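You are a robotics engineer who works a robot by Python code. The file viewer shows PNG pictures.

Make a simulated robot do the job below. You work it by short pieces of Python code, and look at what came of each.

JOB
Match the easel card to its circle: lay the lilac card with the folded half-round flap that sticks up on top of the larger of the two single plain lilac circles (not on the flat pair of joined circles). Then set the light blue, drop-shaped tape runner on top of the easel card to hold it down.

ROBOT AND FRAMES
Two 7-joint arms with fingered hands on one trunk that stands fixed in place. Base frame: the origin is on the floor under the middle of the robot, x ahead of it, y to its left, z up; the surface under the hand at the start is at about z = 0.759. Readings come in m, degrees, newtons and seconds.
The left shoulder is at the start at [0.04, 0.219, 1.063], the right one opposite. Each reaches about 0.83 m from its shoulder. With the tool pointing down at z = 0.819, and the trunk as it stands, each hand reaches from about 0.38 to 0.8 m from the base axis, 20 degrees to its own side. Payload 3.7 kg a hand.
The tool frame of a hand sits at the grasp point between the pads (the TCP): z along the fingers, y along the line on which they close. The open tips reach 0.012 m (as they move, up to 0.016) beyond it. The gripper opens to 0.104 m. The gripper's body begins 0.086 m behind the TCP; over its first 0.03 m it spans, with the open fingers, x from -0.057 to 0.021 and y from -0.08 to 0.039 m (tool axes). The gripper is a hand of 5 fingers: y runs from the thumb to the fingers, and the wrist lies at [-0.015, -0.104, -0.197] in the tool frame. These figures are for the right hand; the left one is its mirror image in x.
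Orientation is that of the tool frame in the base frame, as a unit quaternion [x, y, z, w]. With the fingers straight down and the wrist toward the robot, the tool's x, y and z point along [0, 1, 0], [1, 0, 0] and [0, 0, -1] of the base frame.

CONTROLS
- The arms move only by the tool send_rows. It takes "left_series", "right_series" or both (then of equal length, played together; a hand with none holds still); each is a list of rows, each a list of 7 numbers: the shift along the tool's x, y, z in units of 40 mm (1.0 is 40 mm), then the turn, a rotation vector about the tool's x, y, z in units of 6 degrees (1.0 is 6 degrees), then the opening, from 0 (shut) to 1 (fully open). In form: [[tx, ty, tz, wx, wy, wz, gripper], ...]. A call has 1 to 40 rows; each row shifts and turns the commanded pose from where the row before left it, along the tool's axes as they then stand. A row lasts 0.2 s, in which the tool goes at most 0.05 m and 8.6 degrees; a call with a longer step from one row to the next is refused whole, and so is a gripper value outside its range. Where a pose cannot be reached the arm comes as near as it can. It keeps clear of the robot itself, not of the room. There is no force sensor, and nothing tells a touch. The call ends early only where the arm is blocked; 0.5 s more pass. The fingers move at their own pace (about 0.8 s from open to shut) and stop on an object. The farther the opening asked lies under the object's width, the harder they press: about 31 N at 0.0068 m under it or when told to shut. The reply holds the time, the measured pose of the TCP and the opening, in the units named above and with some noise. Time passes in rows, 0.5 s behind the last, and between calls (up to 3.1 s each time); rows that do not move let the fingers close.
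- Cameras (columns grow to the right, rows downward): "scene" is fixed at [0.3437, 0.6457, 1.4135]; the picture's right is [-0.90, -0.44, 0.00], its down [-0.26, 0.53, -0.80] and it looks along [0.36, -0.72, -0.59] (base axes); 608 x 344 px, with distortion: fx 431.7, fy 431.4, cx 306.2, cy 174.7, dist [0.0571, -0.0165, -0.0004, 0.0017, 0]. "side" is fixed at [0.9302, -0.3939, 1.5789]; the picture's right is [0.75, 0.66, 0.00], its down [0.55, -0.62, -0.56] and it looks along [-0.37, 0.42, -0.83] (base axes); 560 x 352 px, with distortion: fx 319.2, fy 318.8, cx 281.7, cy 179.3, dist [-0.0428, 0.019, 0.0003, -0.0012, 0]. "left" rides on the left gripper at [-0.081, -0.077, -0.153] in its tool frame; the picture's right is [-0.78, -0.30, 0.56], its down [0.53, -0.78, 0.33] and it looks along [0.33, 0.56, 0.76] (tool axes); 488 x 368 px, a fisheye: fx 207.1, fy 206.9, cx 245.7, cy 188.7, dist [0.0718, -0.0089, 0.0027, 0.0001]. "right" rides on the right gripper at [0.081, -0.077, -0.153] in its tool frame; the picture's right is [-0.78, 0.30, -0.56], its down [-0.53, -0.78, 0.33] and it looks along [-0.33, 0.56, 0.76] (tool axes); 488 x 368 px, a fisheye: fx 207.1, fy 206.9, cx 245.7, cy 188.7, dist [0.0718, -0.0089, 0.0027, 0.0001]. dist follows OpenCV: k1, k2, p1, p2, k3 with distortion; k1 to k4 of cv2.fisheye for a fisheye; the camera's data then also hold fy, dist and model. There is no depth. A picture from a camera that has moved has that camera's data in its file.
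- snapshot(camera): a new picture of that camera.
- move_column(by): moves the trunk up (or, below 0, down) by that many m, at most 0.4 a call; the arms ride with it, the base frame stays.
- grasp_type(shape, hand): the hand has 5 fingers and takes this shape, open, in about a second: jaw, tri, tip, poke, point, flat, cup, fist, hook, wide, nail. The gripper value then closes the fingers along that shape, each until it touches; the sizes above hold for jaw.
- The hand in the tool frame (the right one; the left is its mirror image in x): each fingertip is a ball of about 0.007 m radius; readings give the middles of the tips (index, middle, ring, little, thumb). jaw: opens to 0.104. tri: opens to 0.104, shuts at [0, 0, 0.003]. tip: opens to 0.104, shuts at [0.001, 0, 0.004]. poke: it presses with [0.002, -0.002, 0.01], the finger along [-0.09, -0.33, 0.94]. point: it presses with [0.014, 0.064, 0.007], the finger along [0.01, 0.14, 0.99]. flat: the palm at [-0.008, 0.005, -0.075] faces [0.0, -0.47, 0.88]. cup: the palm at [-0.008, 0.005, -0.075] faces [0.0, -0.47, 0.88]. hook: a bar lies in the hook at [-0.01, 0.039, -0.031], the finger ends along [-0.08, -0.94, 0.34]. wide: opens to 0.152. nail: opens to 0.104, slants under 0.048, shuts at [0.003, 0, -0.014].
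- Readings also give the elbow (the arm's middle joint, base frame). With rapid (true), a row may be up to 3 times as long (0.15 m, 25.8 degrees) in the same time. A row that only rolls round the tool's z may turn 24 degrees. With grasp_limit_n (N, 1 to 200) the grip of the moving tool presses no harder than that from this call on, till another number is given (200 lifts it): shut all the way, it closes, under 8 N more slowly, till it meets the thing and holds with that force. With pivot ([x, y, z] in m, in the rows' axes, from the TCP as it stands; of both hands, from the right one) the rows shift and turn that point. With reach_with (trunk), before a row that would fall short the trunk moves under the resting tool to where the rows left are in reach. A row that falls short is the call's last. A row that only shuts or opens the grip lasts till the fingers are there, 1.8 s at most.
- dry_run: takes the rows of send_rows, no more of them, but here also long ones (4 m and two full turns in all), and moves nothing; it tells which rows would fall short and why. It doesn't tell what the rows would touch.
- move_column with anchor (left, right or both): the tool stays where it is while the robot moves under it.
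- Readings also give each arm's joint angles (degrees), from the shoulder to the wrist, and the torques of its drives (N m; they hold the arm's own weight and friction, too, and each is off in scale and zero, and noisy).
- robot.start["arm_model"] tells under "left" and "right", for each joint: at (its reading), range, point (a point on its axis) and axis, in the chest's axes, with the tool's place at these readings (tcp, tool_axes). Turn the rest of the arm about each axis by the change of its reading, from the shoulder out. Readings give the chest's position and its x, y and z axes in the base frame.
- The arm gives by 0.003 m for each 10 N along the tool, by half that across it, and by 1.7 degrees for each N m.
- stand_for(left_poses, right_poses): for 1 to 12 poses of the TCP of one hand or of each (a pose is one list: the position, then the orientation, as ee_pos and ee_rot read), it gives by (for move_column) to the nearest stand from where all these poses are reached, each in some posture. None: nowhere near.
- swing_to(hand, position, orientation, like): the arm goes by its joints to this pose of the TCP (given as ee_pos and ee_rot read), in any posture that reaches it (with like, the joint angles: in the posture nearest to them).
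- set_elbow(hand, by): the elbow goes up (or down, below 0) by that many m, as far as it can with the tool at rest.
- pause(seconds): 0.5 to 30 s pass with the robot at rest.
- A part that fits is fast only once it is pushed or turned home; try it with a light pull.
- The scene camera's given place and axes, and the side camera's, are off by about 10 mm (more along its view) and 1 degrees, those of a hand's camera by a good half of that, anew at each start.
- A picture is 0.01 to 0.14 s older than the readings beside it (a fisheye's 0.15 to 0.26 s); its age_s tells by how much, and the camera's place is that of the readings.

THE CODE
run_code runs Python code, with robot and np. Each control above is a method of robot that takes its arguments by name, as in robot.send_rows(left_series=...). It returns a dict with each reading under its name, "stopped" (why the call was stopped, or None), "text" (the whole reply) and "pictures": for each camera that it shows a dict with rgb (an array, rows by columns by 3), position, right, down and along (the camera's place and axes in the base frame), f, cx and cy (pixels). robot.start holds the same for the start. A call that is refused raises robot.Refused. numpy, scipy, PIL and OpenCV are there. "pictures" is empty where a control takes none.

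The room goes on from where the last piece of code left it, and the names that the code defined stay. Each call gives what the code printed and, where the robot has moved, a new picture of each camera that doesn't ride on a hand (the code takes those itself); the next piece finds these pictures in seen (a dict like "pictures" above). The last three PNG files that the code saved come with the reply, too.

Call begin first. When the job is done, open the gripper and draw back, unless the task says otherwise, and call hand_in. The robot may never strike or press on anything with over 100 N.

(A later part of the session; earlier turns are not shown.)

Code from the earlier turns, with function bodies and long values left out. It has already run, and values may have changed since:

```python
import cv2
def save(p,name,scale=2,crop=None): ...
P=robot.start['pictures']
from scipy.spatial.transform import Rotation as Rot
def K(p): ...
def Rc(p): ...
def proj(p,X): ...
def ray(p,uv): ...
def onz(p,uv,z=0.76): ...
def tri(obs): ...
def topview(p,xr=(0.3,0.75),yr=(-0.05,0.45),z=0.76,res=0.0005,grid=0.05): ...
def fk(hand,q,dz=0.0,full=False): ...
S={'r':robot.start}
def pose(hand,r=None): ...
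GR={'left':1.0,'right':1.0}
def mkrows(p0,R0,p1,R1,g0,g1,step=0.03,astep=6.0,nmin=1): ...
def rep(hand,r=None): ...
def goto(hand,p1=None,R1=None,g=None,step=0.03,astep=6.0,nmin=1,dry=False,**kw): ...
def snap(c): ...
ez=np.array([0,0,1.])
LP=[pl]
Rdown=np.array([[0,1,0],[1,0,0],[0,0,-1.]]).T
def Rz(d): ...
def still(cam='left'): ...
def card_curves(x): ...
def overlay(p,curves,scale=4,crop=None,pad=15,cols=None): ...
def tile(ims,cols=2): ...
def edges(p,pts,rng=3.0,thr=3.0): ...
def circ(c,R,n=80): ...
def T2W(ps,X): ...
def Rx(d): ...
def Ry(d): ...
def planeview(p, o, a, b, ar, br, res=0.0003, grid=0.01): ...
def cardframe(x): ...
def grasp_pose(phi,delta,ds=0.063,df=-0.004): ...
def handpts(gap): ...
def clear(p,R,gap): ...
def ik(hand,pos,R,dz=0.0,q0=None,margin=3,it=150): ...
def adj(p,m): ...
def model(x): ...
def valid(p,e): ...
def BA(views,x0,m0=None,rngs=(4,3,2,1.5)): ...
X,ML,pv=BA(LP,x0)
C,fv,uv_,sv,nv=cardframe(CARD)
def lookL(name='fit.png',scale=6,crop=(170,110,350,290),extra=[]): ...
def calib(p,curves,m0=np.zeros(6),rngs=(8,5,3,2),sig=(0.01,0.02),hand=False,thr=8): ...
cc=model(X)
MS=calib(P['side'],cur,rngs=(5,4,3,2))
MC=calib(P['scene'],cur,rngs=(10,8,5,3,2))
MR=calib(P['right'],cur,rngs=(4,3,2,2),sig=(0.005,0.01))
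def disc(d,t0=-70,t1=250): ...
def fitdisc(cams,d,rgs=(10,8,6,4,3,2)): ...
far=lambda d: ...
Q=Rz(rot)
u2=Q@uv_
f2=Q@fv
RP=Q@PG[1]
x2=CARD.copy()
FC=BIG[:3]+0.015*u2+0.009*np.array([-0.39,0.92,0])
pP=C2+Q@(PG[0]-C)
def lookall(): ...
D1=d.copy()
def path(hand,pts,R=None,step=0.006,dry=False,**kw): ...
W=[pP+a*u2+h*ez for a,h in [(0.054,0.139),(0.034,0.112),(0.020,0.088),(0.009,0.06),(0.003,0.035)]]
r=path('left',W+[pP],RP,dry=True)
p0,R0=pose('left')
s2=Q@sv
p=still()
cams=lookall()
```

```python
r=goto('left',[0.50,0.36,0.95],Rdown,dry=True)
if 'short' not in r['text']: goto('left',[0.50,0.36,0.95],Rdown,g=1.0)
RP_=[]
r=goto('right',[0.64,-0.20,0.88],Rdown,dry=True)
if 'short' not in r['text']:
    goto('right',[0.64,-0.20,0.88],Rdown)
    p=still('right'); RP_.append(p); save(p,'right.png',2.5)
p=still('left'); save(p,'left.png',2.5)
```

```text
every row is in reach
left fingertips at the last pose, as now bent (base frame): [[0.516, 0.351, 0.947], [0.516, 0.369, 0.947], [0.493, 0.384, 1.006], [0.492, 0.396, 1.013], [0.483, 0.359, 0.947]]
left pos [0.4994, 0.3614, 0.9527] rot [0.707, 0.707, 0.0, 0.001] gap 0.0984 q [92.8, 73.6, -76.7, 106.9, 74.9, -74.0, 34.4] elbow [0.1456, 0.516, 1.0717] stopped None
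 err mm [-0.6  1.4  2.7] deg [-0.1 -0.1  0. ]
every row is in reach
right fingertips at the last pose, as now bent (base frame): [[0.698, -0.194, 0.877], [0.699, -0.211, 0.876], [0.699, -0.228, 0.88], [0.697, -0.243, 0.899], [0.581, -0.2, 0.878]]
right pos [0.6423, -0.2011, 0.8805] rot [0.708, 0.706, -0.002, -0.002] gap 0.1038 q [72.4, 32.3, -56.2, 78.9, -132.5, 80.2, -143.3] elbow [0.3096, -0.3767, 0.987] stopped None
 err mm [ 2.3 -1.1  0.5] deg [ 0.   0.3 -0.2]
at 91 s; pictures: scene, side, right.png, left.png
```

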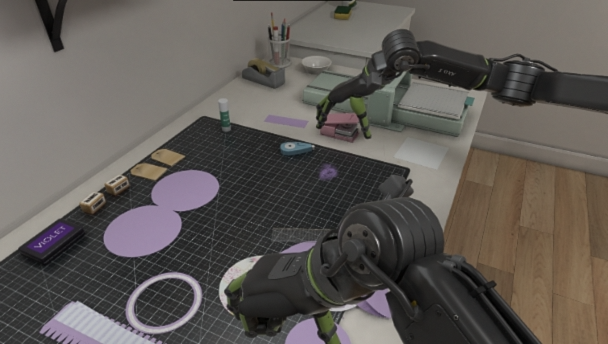

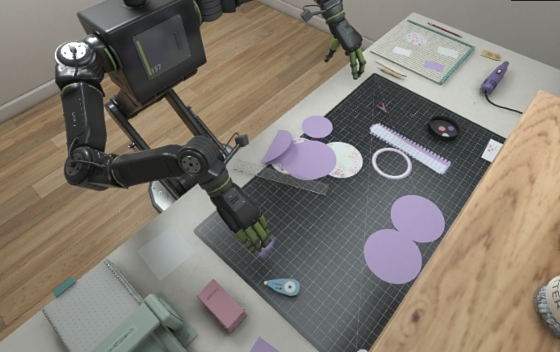

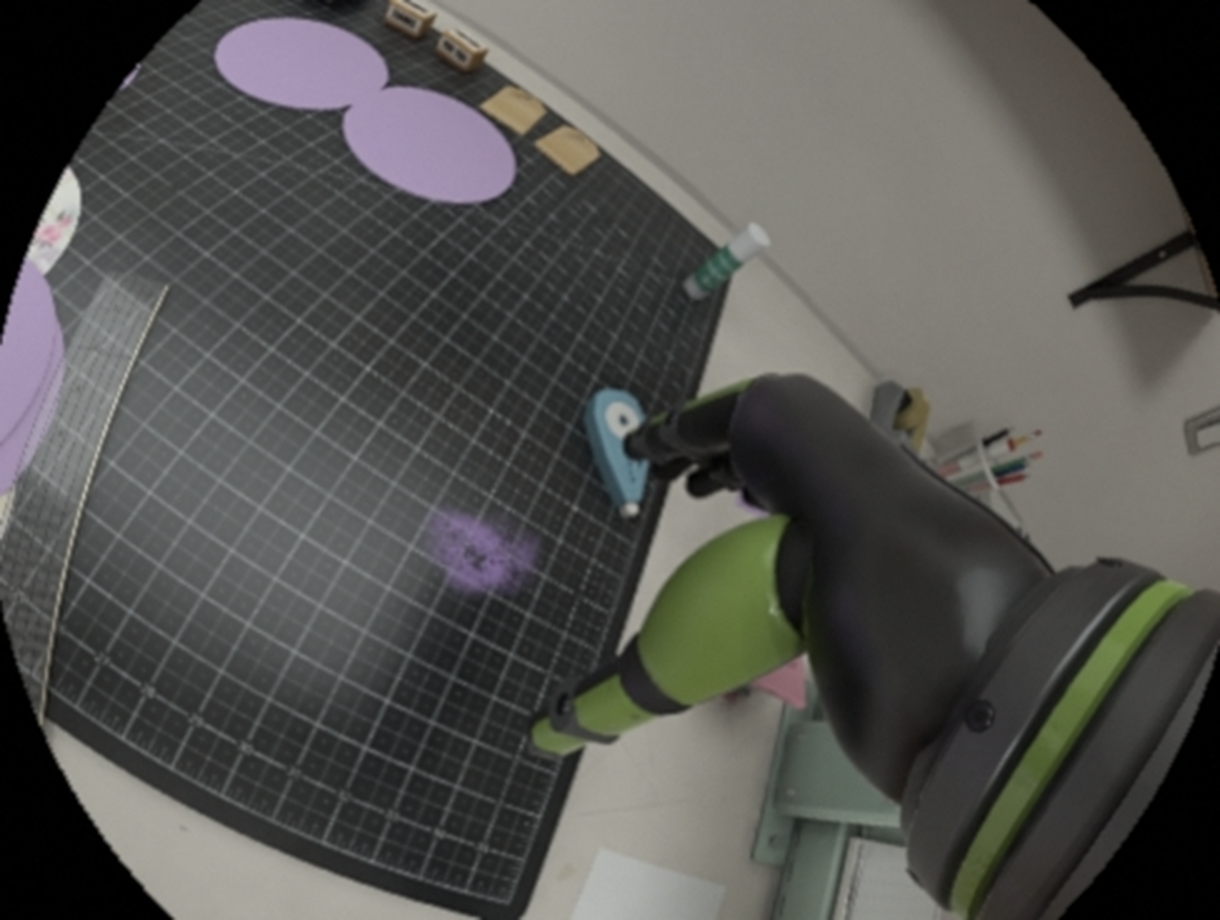

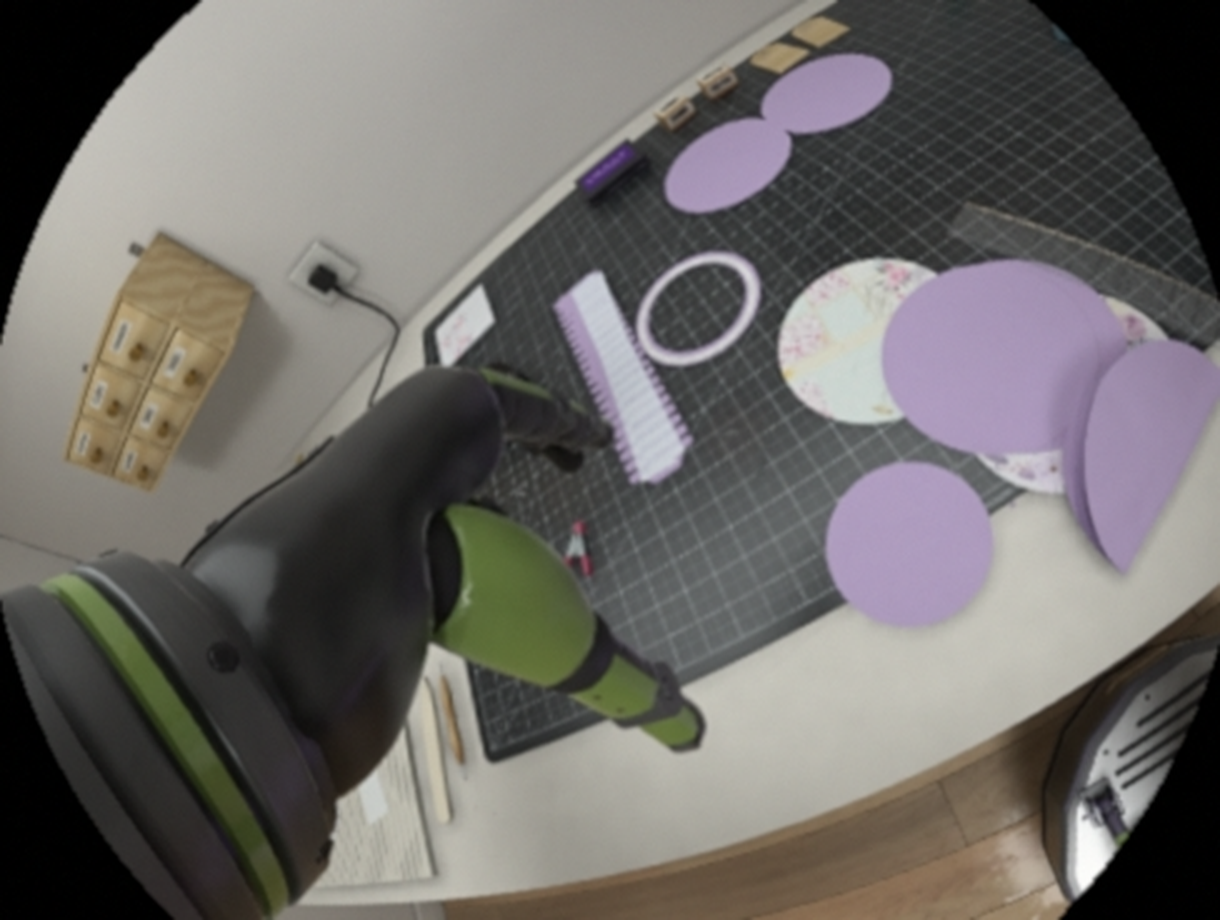

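```python
Rv=Ry(-25)@Rz(-40)@Rdown
r=goto('right',[0.72,-0.27,0.88],Rv,dry=True)
if 'short' not in r['text']:
    goto('right',[0.72,-0.27,0.88],Rv)
    p=still('right'); RP_.append(p); save(p,'right.png',2.5)
cams=[adj(P['side'],MS),adj(P['scene'],MC),adj(P['right'],MR),adj(RP_[0],MR),adj(RP_[-1],MR),adj(LP[0],ML)]
save(tile([topview(q,(0.71,0.85),(-0.30,-0.16),z=0.78,res=0.0003,grid=0.02) for q in cams],3),'top.png',1)
```

```text
every row is in reach
right fingertips at the last pose, as now bent (base frame): [[0.763, -0.302, 0.898], [0.754, -0.316, 0.893], [0.743, -0.329, 0.892], [0.724, -0.339, 0.904], [0.678, -0.231, 0.859]]
right pos [0.7183, -0.2679, 0.8803] rot [0.885, 0.413, 0.196, 0.094] gap 0.1038 q [73.1, 32.3, -67.6, 73.5, -160.8, 73.1, -92.6] elbow [0.3105, -0.3747, 0.9857] stopped None
 err mm [-1.7  2.1  0.3] deg [-0.3 -0.1 -0. ]
at 94 s; pictures: scene, side, right.png, top.png
```

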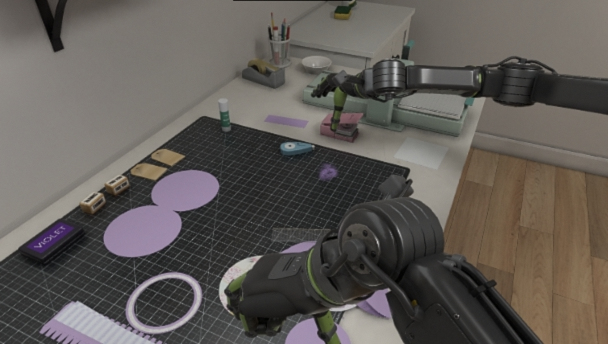

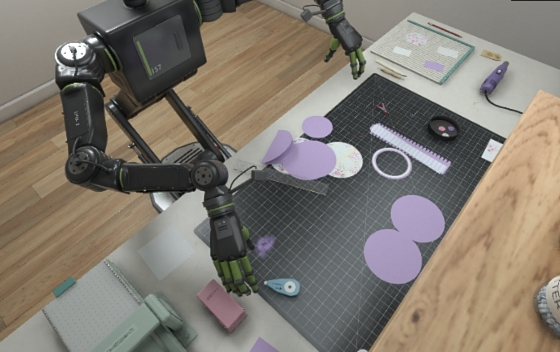

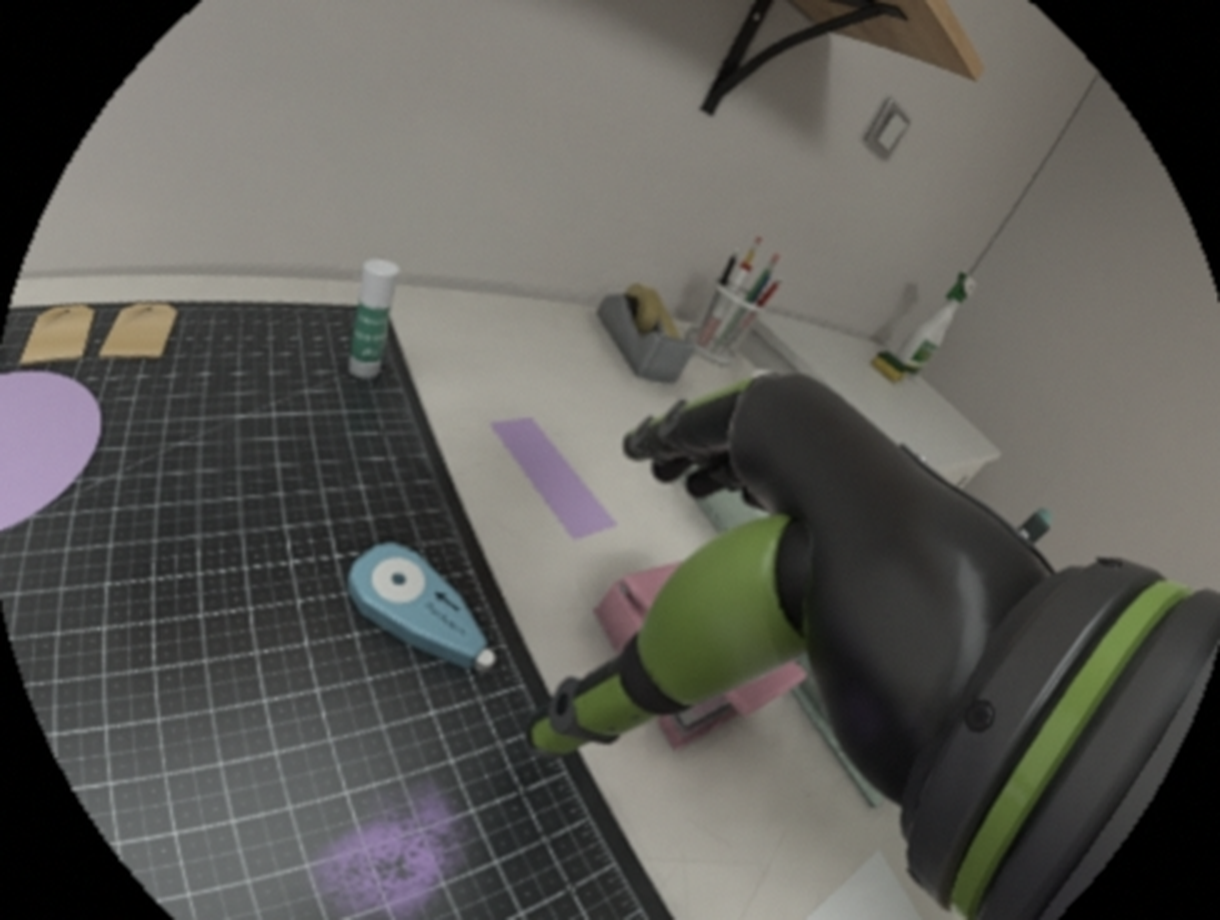

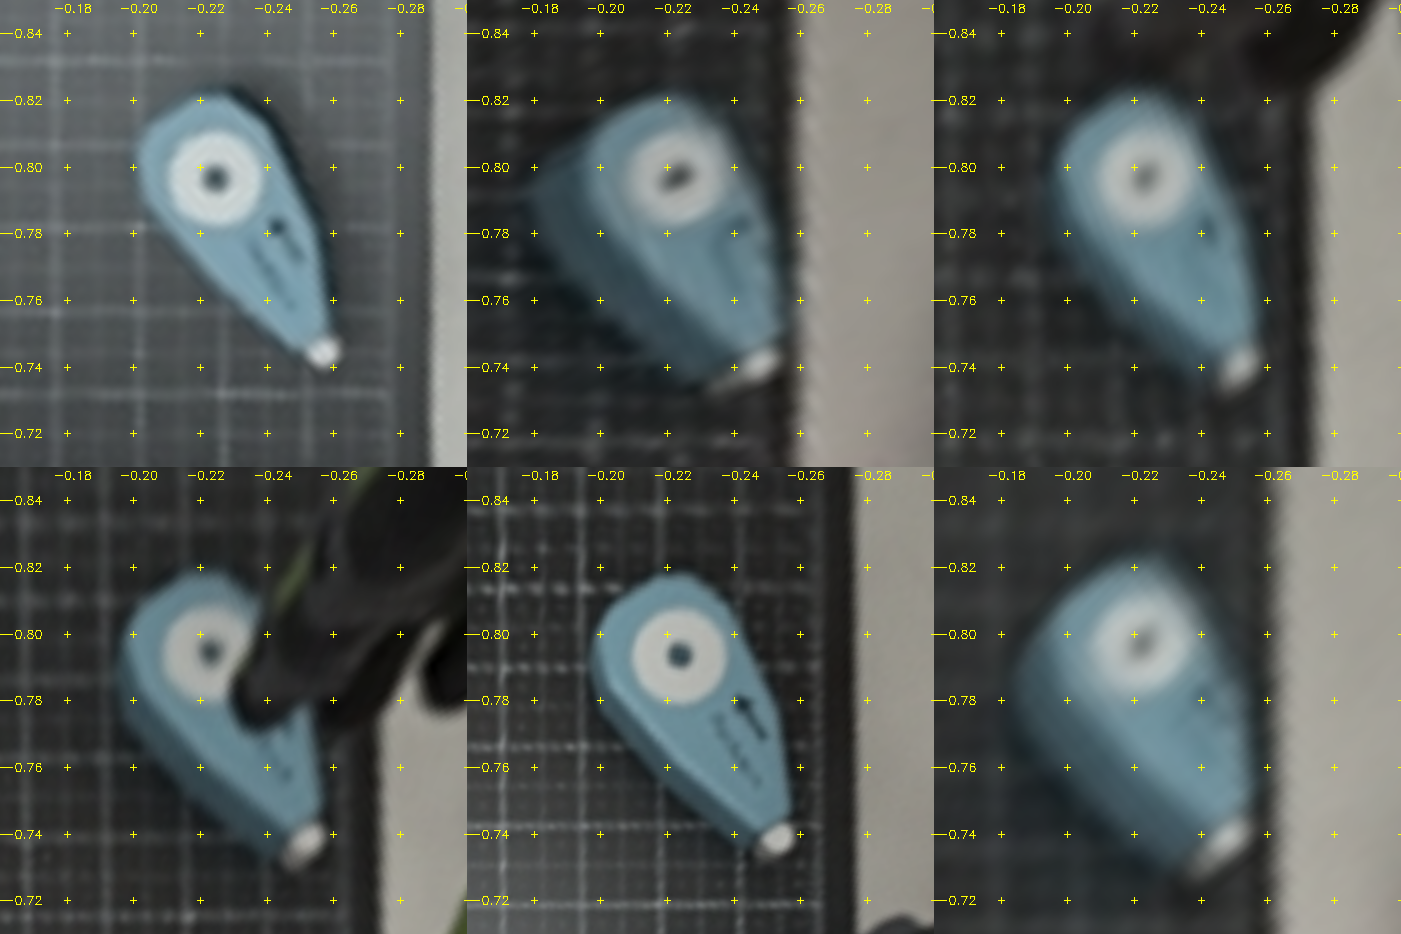

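```python
S['r']=robot.grasp_type(shape='tri',hand='right'); GR['right']=1.0
TIPS={}
for g in [0.42,0.66]:
    goto('right',g=g,nmin=3); p=still('right'); TIPS[g]=np.array(S['r']['right_fingertips']); print(S['r']['right_finger_gap'],S['r']['right_fingertips'])
RP_.append(p)
save(overlay(adj(p,MR),[T2W(p['tool'],TIPS[0.66])],scale=6,crop=(130,140,330,320)),'fit.png',1)
def runner_R(yaw,beta):
    R=Rz(yaw)@Rdown
    return R@Rot.from_rotvec(np.array([0,1,0])*np.radians(beta)).as_matrix()
Rr=runner_R(-54,31); print(Rr)
tipc=np.array([0.7925,-0.2255,0.7745]); pr=tipc-0.008*Rr[:,2]; print(pr)
q=S['r']['right_joint angles']
for dz in [0,-0.06,-0.1,-0.13]:
    for h in [0,0.07]:
        e,qq=ik('right',pr+h*ez,Rr,dz,q0=q); print(dz,h,round(e,4),np.round(qq),fk('right',qq,dz,True)[2][[3,5]].round(3).tolist())
print(robot.stand_for(right_poses=[list(pr)+list(Rot.from_matrix(Rr).as_quat()),list(pr+0.07*ez)+list(Rot.from_matrix(Rr).as_quat())])['text'])
```

```text
right pos [0.7186, -0.2677, 0.8803] rot [0.885, 0.413, 0.196, 0.094] gap 0.0422 q [73.1, 32.2, -67.5, 73.4, -160.8, 73.1, -92.7] elbow [0.3067, -0.3711, 0.9833] stopped None
 err mm [ 0.1  0.  -0.1] deg [0. 0. 0.]
0.0428 [[0.0089, 0.028, 0.0045], [-0.0081, 0.0293, 0.0035], [-0.0262, -0.007, -0.0564], [-0.0365, -0.0073, -0.0622], [0.0001, -0.0298, 0.0035]]
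right pos [0.7186, -0.2677, 0.8804] rot [0.885, 0.413, 0.196, 0.094] gap 0.0702 q [73.1, 32.2, -67.5, 73.4, -160.8, 73.1, -92.7] elbow [0.3067, -0.3711, 0.9833] stopped None
 err mm [0. 0. 0.] deg [0. 0. 0.]
0.0711 [[0.0083, 0.0406, 0.0041], [-0.0094, 0.041, 0.0039], [-0.0262, -0.007, -0.0564], [-0.0365, -0.0073, -0.0622], [0.0003, -0.0418, 0.0032]]
[[ 0.6935  0.5878  0.4167]
 [ 0.5038 -0.809   0.3027]
 [ 0.515   0.     -0.8572]]
[ 0.7892 -0.2279  0.7814]
0 0 0.0 [  74.    8.  -60.   21. -152.   46.  -91.] [[0.347, -0.246, 0.983], [0.635, -0.211, 0.943]]
0 0.07 0.0 [  77.   13.  -59.   32. -150.   56.  -92.] [[0.348, -0.271, 1.004], [0.635, -0.211, 1.013]]
-0.06 0 0.0001 [  77.   12.  -59.   31. -151.   55.  -91.] [[0.348, -0.269, 0.94], [0.635, -0.211, 0.943]]
-0.06 0.07 0.0 [  82.   13.  -58.   34. -148.   62.  -95.] [[0.352, -0.274, 0.972], [0.635, -0.211, 1.013]]
-0.1 0 0.0 [  80.   13.  -59.   34. -149.   60.  -93.] [[0.35, -0.274, 0.917], [0.635, -0.211, 0.943]]
-0.1 0.07 0.0 [  86.   12.  -57.   32. -147.   65.  -97.] [[0.354, -0.27, 0.954], [0.635, -0.211, 1.013]]
-0.13 0 0.0 [  82.   13.  -58.   34. -148.   62.  -95.] [[0.352, -0.274, 0.902], [0.635, -0.211, 0.943]]
-0.13 0.07 0.0 [  90.   11.  -57.   29. -146.   66.  -99.] [[0.355, -0.263, 0.944], [0.635, -0.211, 1.013]]
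by: None
at 100 s; pictures: scene, side, fit.png
```

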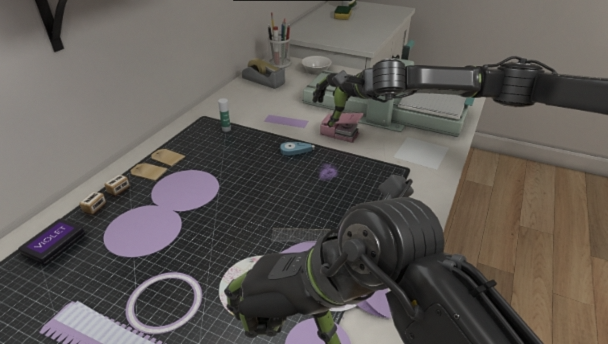

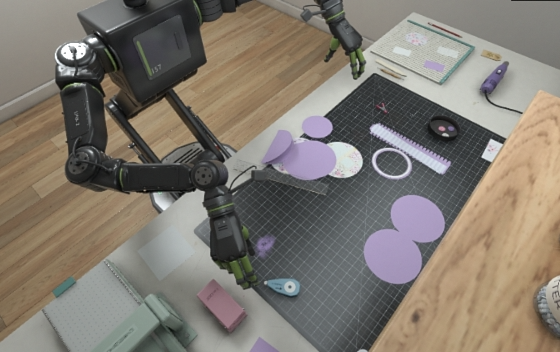

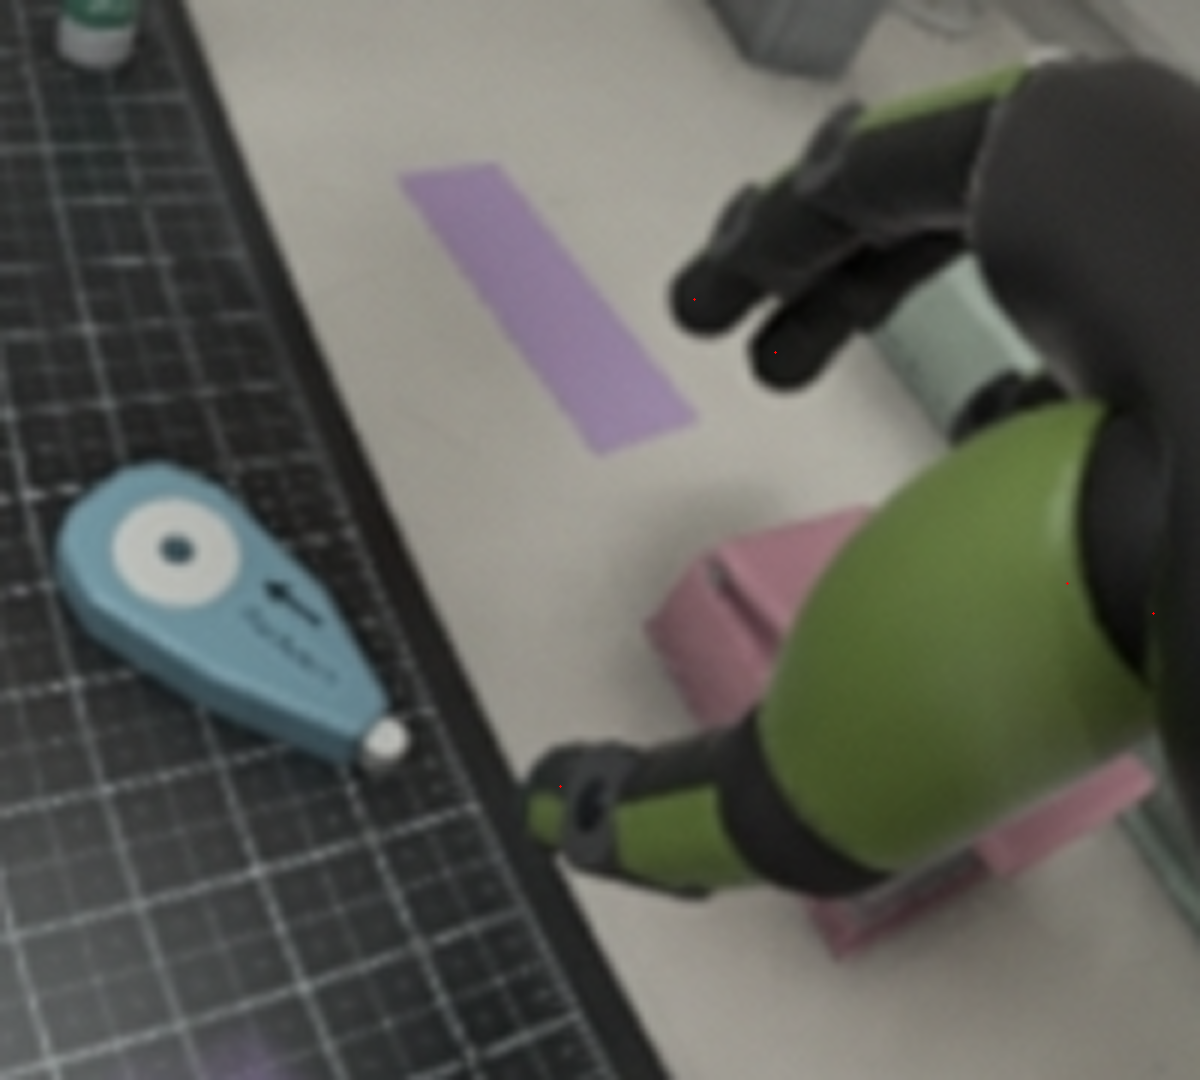

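```python
S['r']=robot.move_column(by=-0.09,anchor='both'); rep('right'); rep('left'); print(S['r']['chest position'],S['r']['stopped'])
for yaw,beta in [(-54,31),(-53,34),(-52,37)]:
    Rr=runner_R(yaw,beta); pr=tipc-0.004*Rr[:,2]
    p0,R0=pose('right'); g=GR['right']
    rows=mkrows(p0,R0,pr+0.06*ez,Rr,g,g)+mkrows(pr+0.06*ez,Rr,pr,Rr,g,g,step=0.01)
    print(yaw,beta,robot.dry_run(right_series=rows)['text'])
    print(robot.stand_for(right_poses=[list(pr)+list(Rot.from_matrix(Rr).as_quat())])['text'], np.round(ik('right',pr,Rr,-0.09,q0=S['r']['right_joint angles'])[1]))
```

```text
right pos [0.7196, -0.2681, 0.8806] rot [0.885, 0.413, 0.196, 0.094] gap 0.0711 q [82.5, 31.5, -65.4, 72.6, -154.5, 79.3, -99.8] elbow [0.3185, -0.3669, 0.9374] stopped None
left pos [0.4993, 0.3616, 0.9519] rot [0.707, 0.707, 0.0, 0.001] gap 0.0984 q [106.9, 67.9, -76.3, 98.8, 81.8, -86.1, 30.3] elbow [0.1675, 0.5055, 1.0124] stopped None
[0.0018, 0.0008, 0.9664] None
-54 31 every row is in reach
right fingertips at the last pose, as now bent (base frame): [[0.822, -0.254, 0.778], [0.81, -0.263, 0.769], [0.745, -0.25, 0.813], [0.735, -0.257, 0.812], [0.767, -0.191, 0.775]]
by: None [  79.   12.  -59.   32. -149.   58.  -93.]
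-53 34 every row is in reach
right fingertips at the last pose, as now bent (base frame): [[0.822, -0.254, 0.778], [0.811, -0.262, 0.769], [0.744, -0.252, 0.809], [0.734, -0.259, 0.808], [0.766, -0.192, 0.775]]
by: None [  77.   15.  -59.   37. -149.   56.  -91.]
-52 37 every row is in reach
right fingertips at the last pose, as now bent (base frame): [[0.822, -0.253, 0.779], [0.812, -0.261, 0.768], [0.744, -0.254, 0.806], [0.733, -0.261, 0.805], [0.766, -0.192, 0.775]]
by: None [  75.   18.  -58.   41. -149.   54.  -89.]
at 102 s; pictures: scene, side
```

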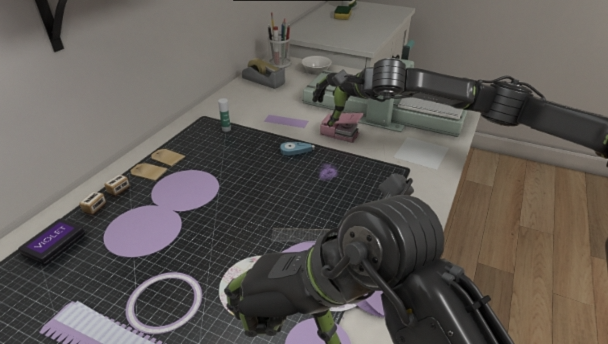

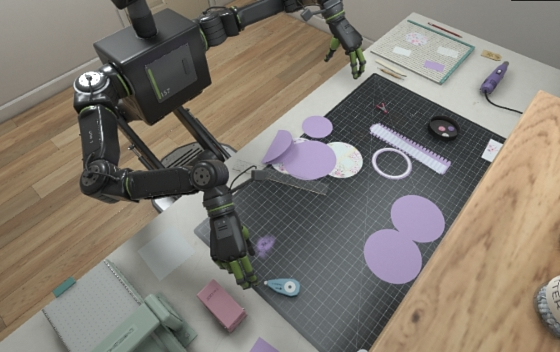

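```python
Rr=runner_R(-54,31); pr=tipc-0.004*Rr[:,2]
goto('right',pr+0.075*ez,Rr,step=0.02)
goto('right',pr+0.035*ez,Rr,step=0.01)
p=still('right'); RP_.append(p); q=adj(p,MR)
tg=T2W((pr,Rr),TIPS[0.66][[0,1,4]]); tc=T2W((pr,Rr),TIPS[0.42][[0,1,4]])
save(overlay(q,[T2W(p['tool'],S['r']['right_fingertips']),tg,tc],scale=6,crop=(150,150,340,320)),'fit.png',1)
def tv(q,z,pts=[]):
    im=topview(q,(0.71,0.85),(-0.30,-0.16),z=z,res=0.0003,grid=0.02)
    for w in pts: cv2.circle(im,(int((-0.16-w[1])/0.0003),int((0.85-w[0])/0.0003)),int(0.007/0.0003),(255,0,0),1)
    return im
save(tile([tv(adj(RP_[-2],MR),0.78,np.r_[tg,tc]),tv(q,0.78,np.r_[tg,tc]),tv(adj(P['side'],MS),0.78,np.r_[tg,tc])],3),'top.png',1)
```

```text
right pos [0.7882, -0.2263, 0.8542] rot [0.916, 0.3, 0.254, -0.084] gap 0.0711 q [86.0, 13.6, -59.4, 34.7, -145.5, 65.1, -95.6] elbow [0.3501, -0.2785, 0.9582] stopped None
 err mm [-2.6  0.4  1.3] deg [0.1 0.  0.3]
right pos [0.7923, -0.227, 0.811] rot [0.916, 0.296, 0.257, -0.081] gap 0.0711 q [83.9, 13.8, -64.9, 33.6, -143.3, 60.5, -92.0] elbow [0.353, -0.278, 0.94] stopped None
 err mm [ 1.5 -0.3 -1.9] deg [-0.  -0.3 -0.2]
at 105 s; pictures: scene, side, fit.png, top.png
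```

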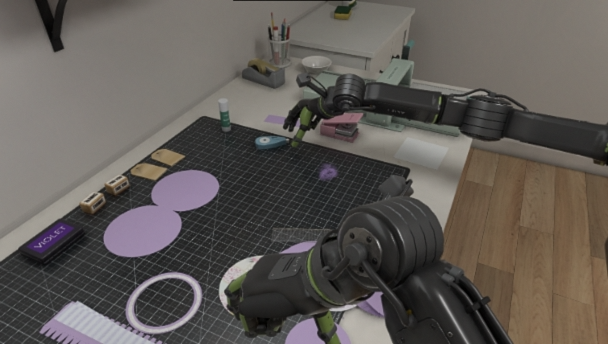

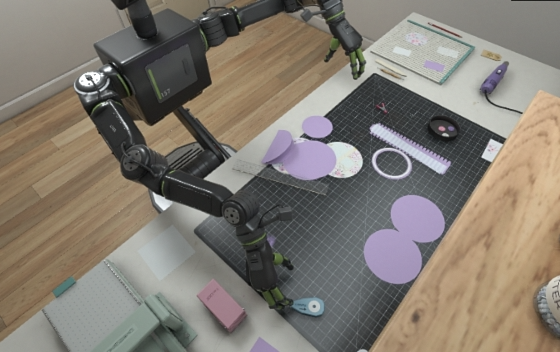

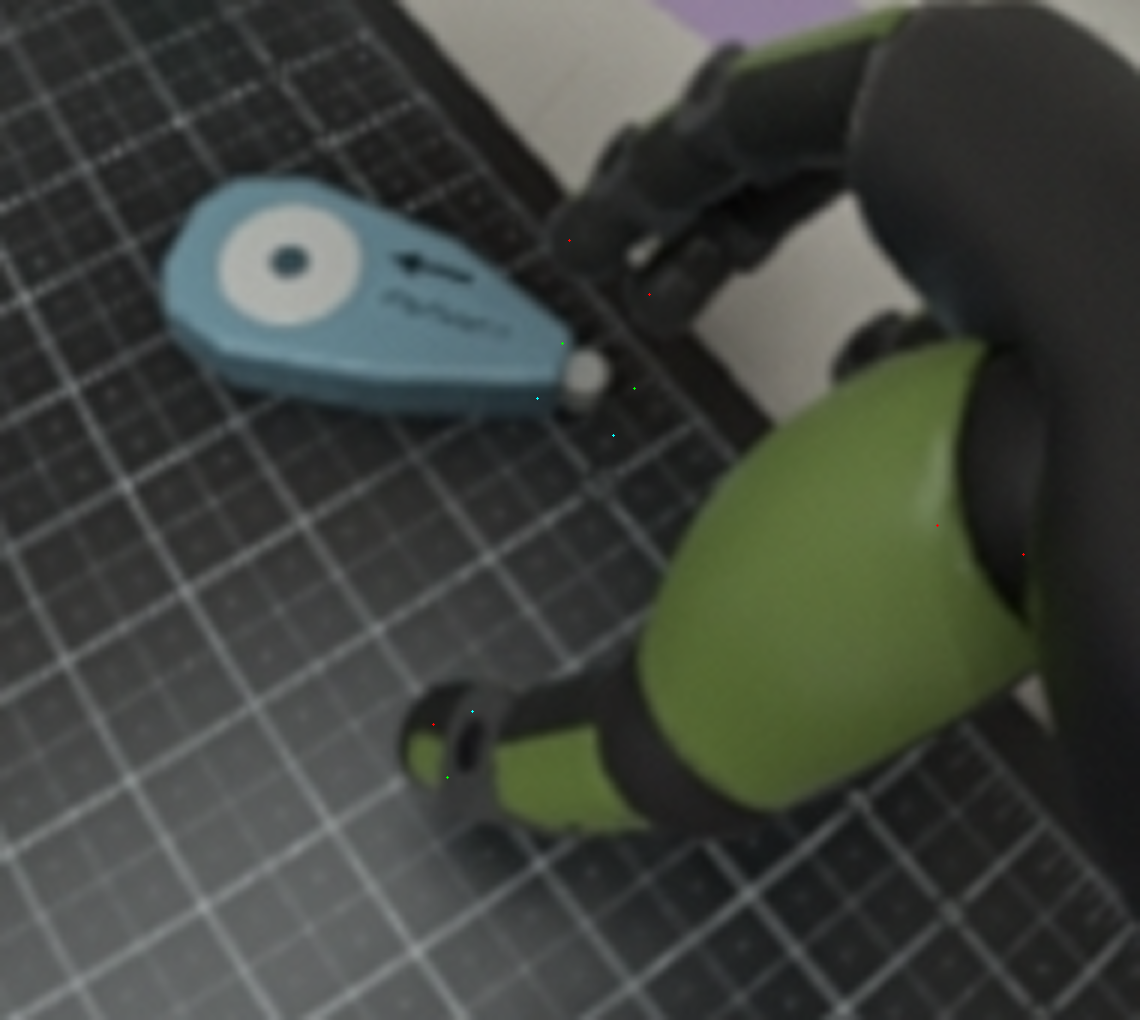

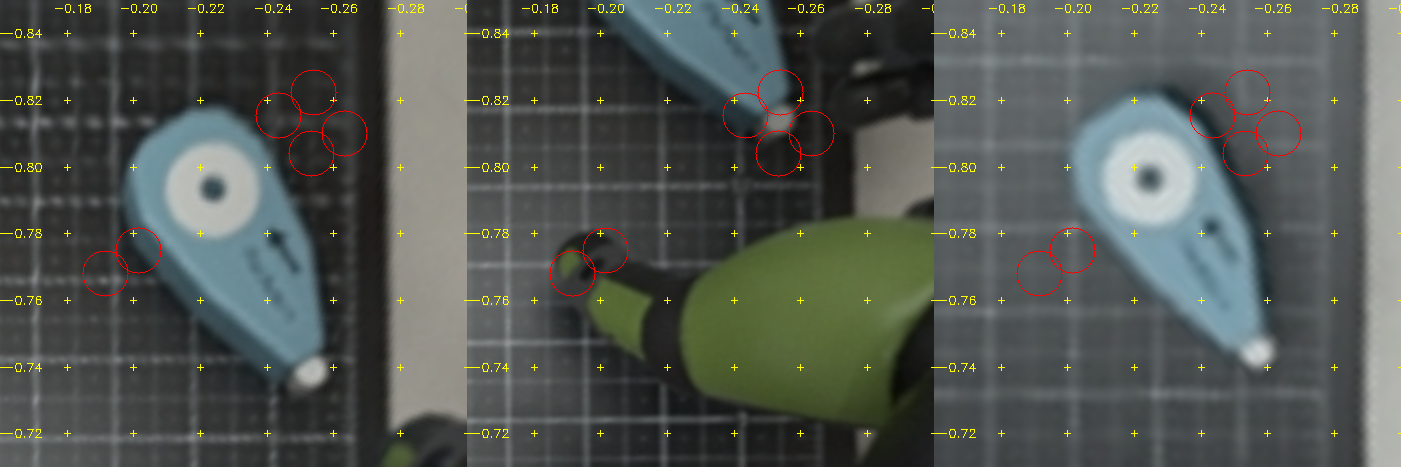

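```python
S['r']=robot.pause(seconds=2.0)
p=still('right'); RP_.append(p); sd=snap('side'); sc=snap('scene')
def tv(q,z,pts=[],xr=(0.77,0.92),yr=(-0.30,-0.16)):
    im=topview(q,xr,yr,z=z,res=0.0003,grid=0.02)
    for w in pts: cv2.circle(im,(int((yr[1]-w[1])/0.0003),int((xr[1]-w[0])/0.0003)),int(0.007/0.0003),(255,0,0),1)
    return im
save(tile([tv(adj(RP_[-2],MR),0.78),tv(adj(p,MR),0.78),tv(adj(sd,MS),0.78)],3),'top.png',1)
save(np.vstack([topview(adj(q,MS),(0.36,1.05),(-0.5,0.7),res=0.0012,grid=0.1) for q in [P['side'],sd]]),'cmp.png',1)
print(S['r']['trunk travel left (down, up)'],S['r']['chest position'])
```

```text
[-0.206, 0.265] [0.0015, 0.0013, 0.9653]
at 108 s; pictures: scene, side, top.png, cmp.png
```

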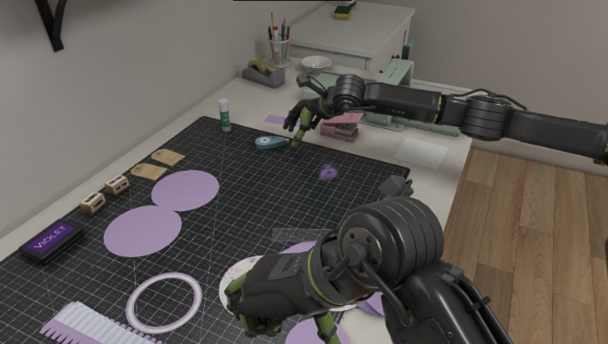

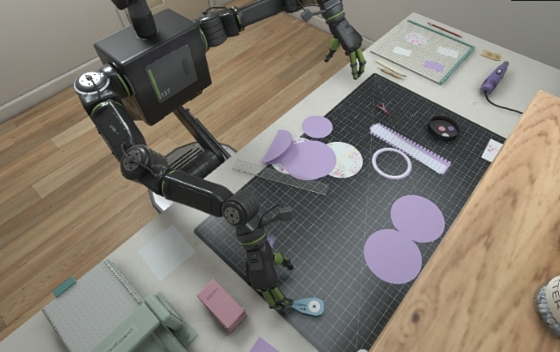

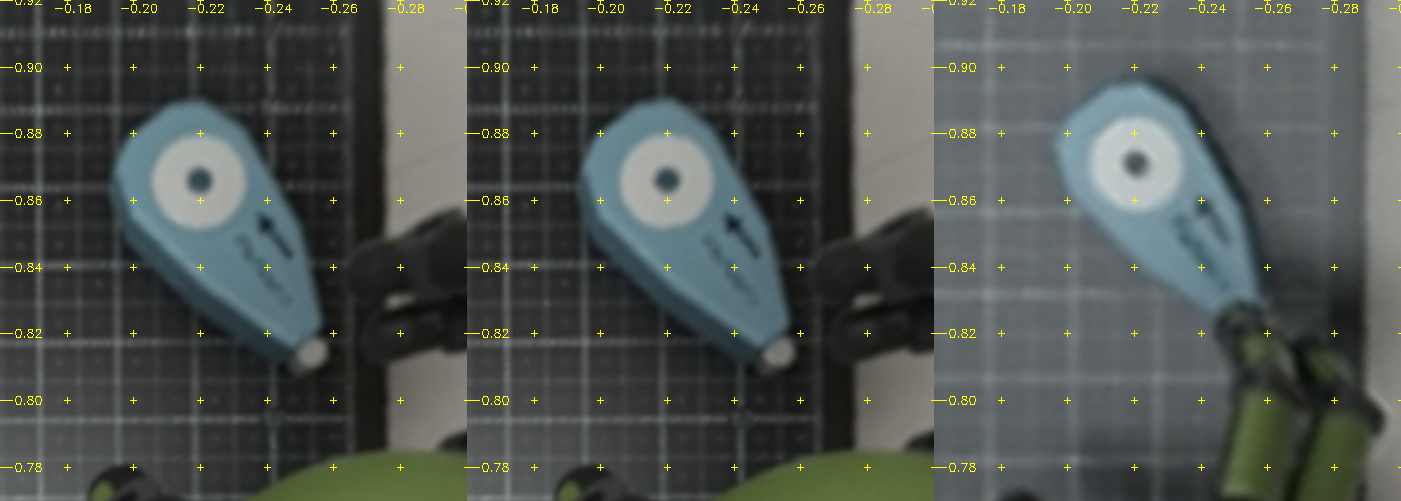

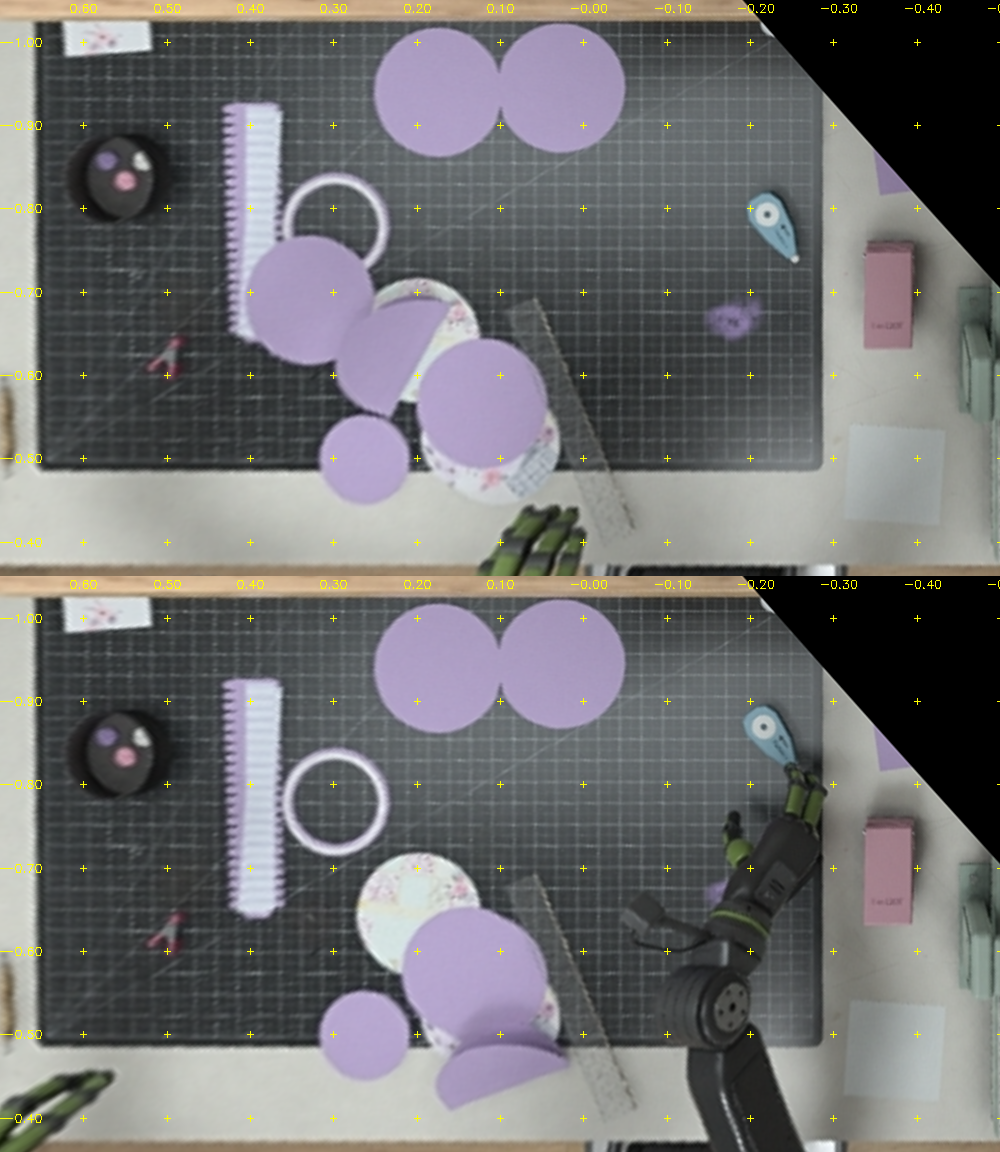

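```python
goto('right',[0.76,-0.24,0.87],Ry(-20)@Rz(-8)@Rdown,step=0.02)
S['r']=robot.grasp_type(shape='point',hand='right'); GR['right']=1.0
p=still('right'); print(S['r']['right_fingertips'],S['r']['right_finger_gap'],S['r']['right_shape'])
save(p,'right.png',2)
sc=snap('scene'); p0,R0=pose('right')
save(planeview(adj(sc,MC),p0,R0[:,1],R0[:,2],(-0.11,0.10),(-0.16,0.04),res=0.0003),'prof.png',1)
```

```text
right pos [0.7595, -0.2405, 0.8718] rot [0.744, 0.647, 0.129, 0.111] gap 0.0711 q [87.7, 28.2, -71.7, 56.5, -134.0, 55.9, -137.7] elbow [0.3297, -0.3518, 0.9621] stopped None
 err mm [-0.5 -0.5  1.8] deg [0.1 0.4 0. ]
[[0.0143, 0.0623, -0.0003], [-0.0095, -0.0065, -0.058], [-0.0249, -0.0103, -0.0614], [-0.0372, -0.0102, -0.0676], [0.018, 0.0315, -0.0266]] 0.0958 point
at 112 s; pictures: scene, side, right.png, prof.png
```

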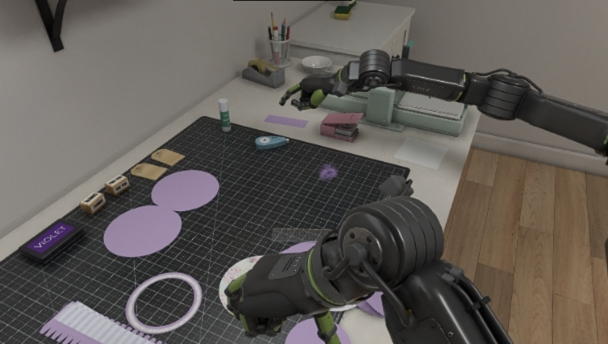

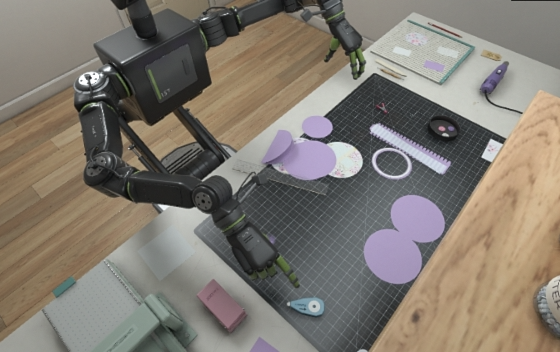

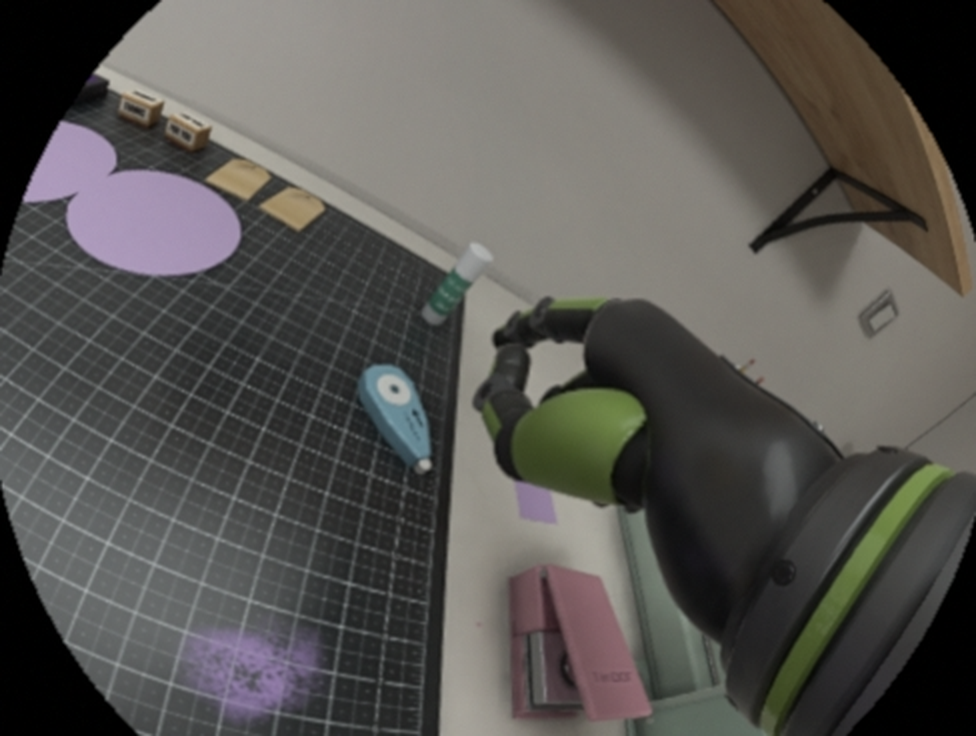

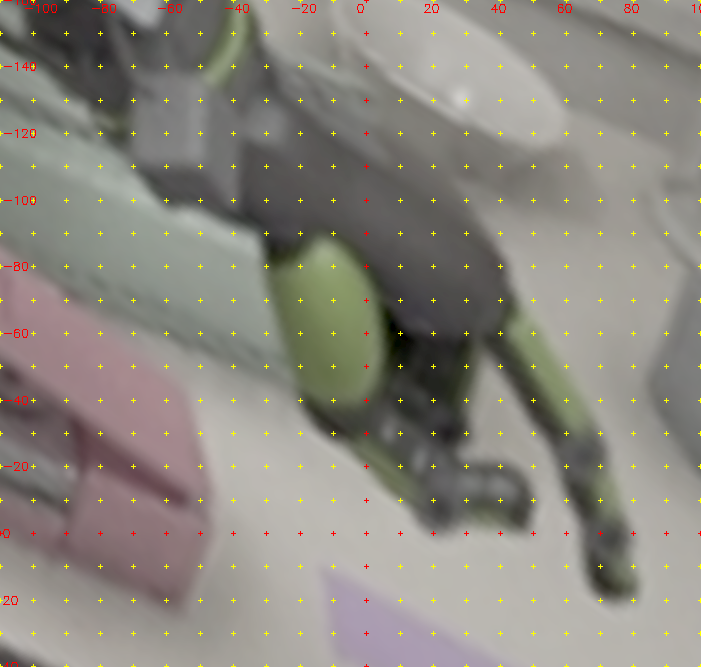

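```python
RP_.append(p)
def darkspot(q,guess):
    im=topview(q,(guess[0]-0.011,guess[0]+0.011),(guess[1]-0.011,guess[1]+0.011),z=guess[2],res=0.0002,grid=0).astype(float).mean(2)
    n=im.shape[0]; yy,xx=np.mgrid[:im.shape[0],:im.shape[1]]; m=np.hypot(yy-n/2,xx-n/2)<n*0.42
    w=np.maximum(np.percentile(im[m],70)-im-15,0)*m; r=(w*yy).sum()/w.sum(); c=(w*xx).sum()/w.sum()
    return proj(q,[guess[0]+0.011-r*0.0002,guess[1]+0.011-c*0.0002,guess[2]])[0]
qs=[adj(RP_[-1],MR),adj(RP_[-2],MR),adj(sd,MS),adj(sc,MC)]
print(tri([(q,darkspot(q,[0.868,-0.22,0.78])) for q in qs]))
qs=[adj(P['right'],MR),adj(RP_[1],MR),adj(P['side'],MS),adj(P['scene'],MC),adj(LP[0],ML)]
print(tri([(q,darkspot(q,[0.795,-0.2235,0.78])) for q in qs]))
Rp=Ry(-20)@Rz(-8)@Rdown; itip=np.array([0.0143,0.0623,0.0])
tp=np.array([0.860,-0.224,0.780+0.007+0.006]); pp=tp-Rp@itip
r=goto('right',pp-0.01*ez,Rp,dry=True)
if 'short' not in r['text']:
    goto('right',pp+0.03*ez,Rp,step=0.015)
    p=still('right'); q=adj(p,MR); print('wheel',onz(q,darkspot(q,[0.868,-0.22,0.78]),0.78))
    goto('right',pp,Rp,step=0.006)
    p=still('right'); q=adj(p,MR); tw=T2W(p['tool'],S['r']['right_fingertips']); print(tw,S['r']['right_joint torques'])
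    save(overlay(q,[tw,[tp-0.013*ez]],scale=6,crop=(170,110,330,260)),'fit.png',1)
    save(snap('scene'),'scene.png',8,(230,100,340,175))
```

```text
(array([ 0.8703, -0.2204,  0.7787]), [array([-0.4,  0.6]), array([-1.3, -2. ]), array([-0.2, -0.1]), array([0.4, 0.3])])
(array([ 0.7967, -0.2238,  0.7791]), [array([-0.1,  0.2]), array([-0.7, -1.5]), array([ 0.3, -0.1]), array([0.2, 0.1]), array([0.5, 0.1])])
every row is in reach
right fingertips at the last pose, as now bent (base frame): [[0.862, -0.224, 0.783], [0.774, -0.238, 0.813], [0.768, -0.252, 0.815], [0.764, -0.264, 0.819], [0.823, -0.215, 0.798]]
right pos [0.8015, -0.2269, 0.8001] rot [0.744, 0.645, 0.131, 0.114] gap 0.0958 q [83.6, 17.6, -73.3, 36.2, -134.3, 42.7, -141.6] elbow [0.3458, -0.2946, 0.935] stopped None
 err mm [ 1.3  2.6 -1.1] deg [ 0.  -0.  -0.2]
wheel [[ 0.8709 -0.2204  0.78  ]]
right pos [0.7988, -0.2299, 0.7721] rot [0.744, 0.645, 0.131, 0.115] gap 0.0958 q [81.1, 17.8, -74.2, 36.0, -135.8, 39.9, -139.7] elbow [0.3457, -0.2969, 0.9247] stopped None
 err mm [-1.4 -0.4  0.9] deg [-0.1 -0.1 -0.2]
[[ 0.8584 -0.2244  0.7941]
 [ 0.7715 -0.2381  0.8238]
 [ 0.7645 -0.2529  0.8266]
 [ 0.761  -0.2649  0.8303]
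 [ 0.8213 -0.2163  0.8085]] [20.91, 0.21, 4.15, 1.46, -0.45, -0.81, 0.14]
at 116 s; pictures: scene, side, fit.png, scene.png
```

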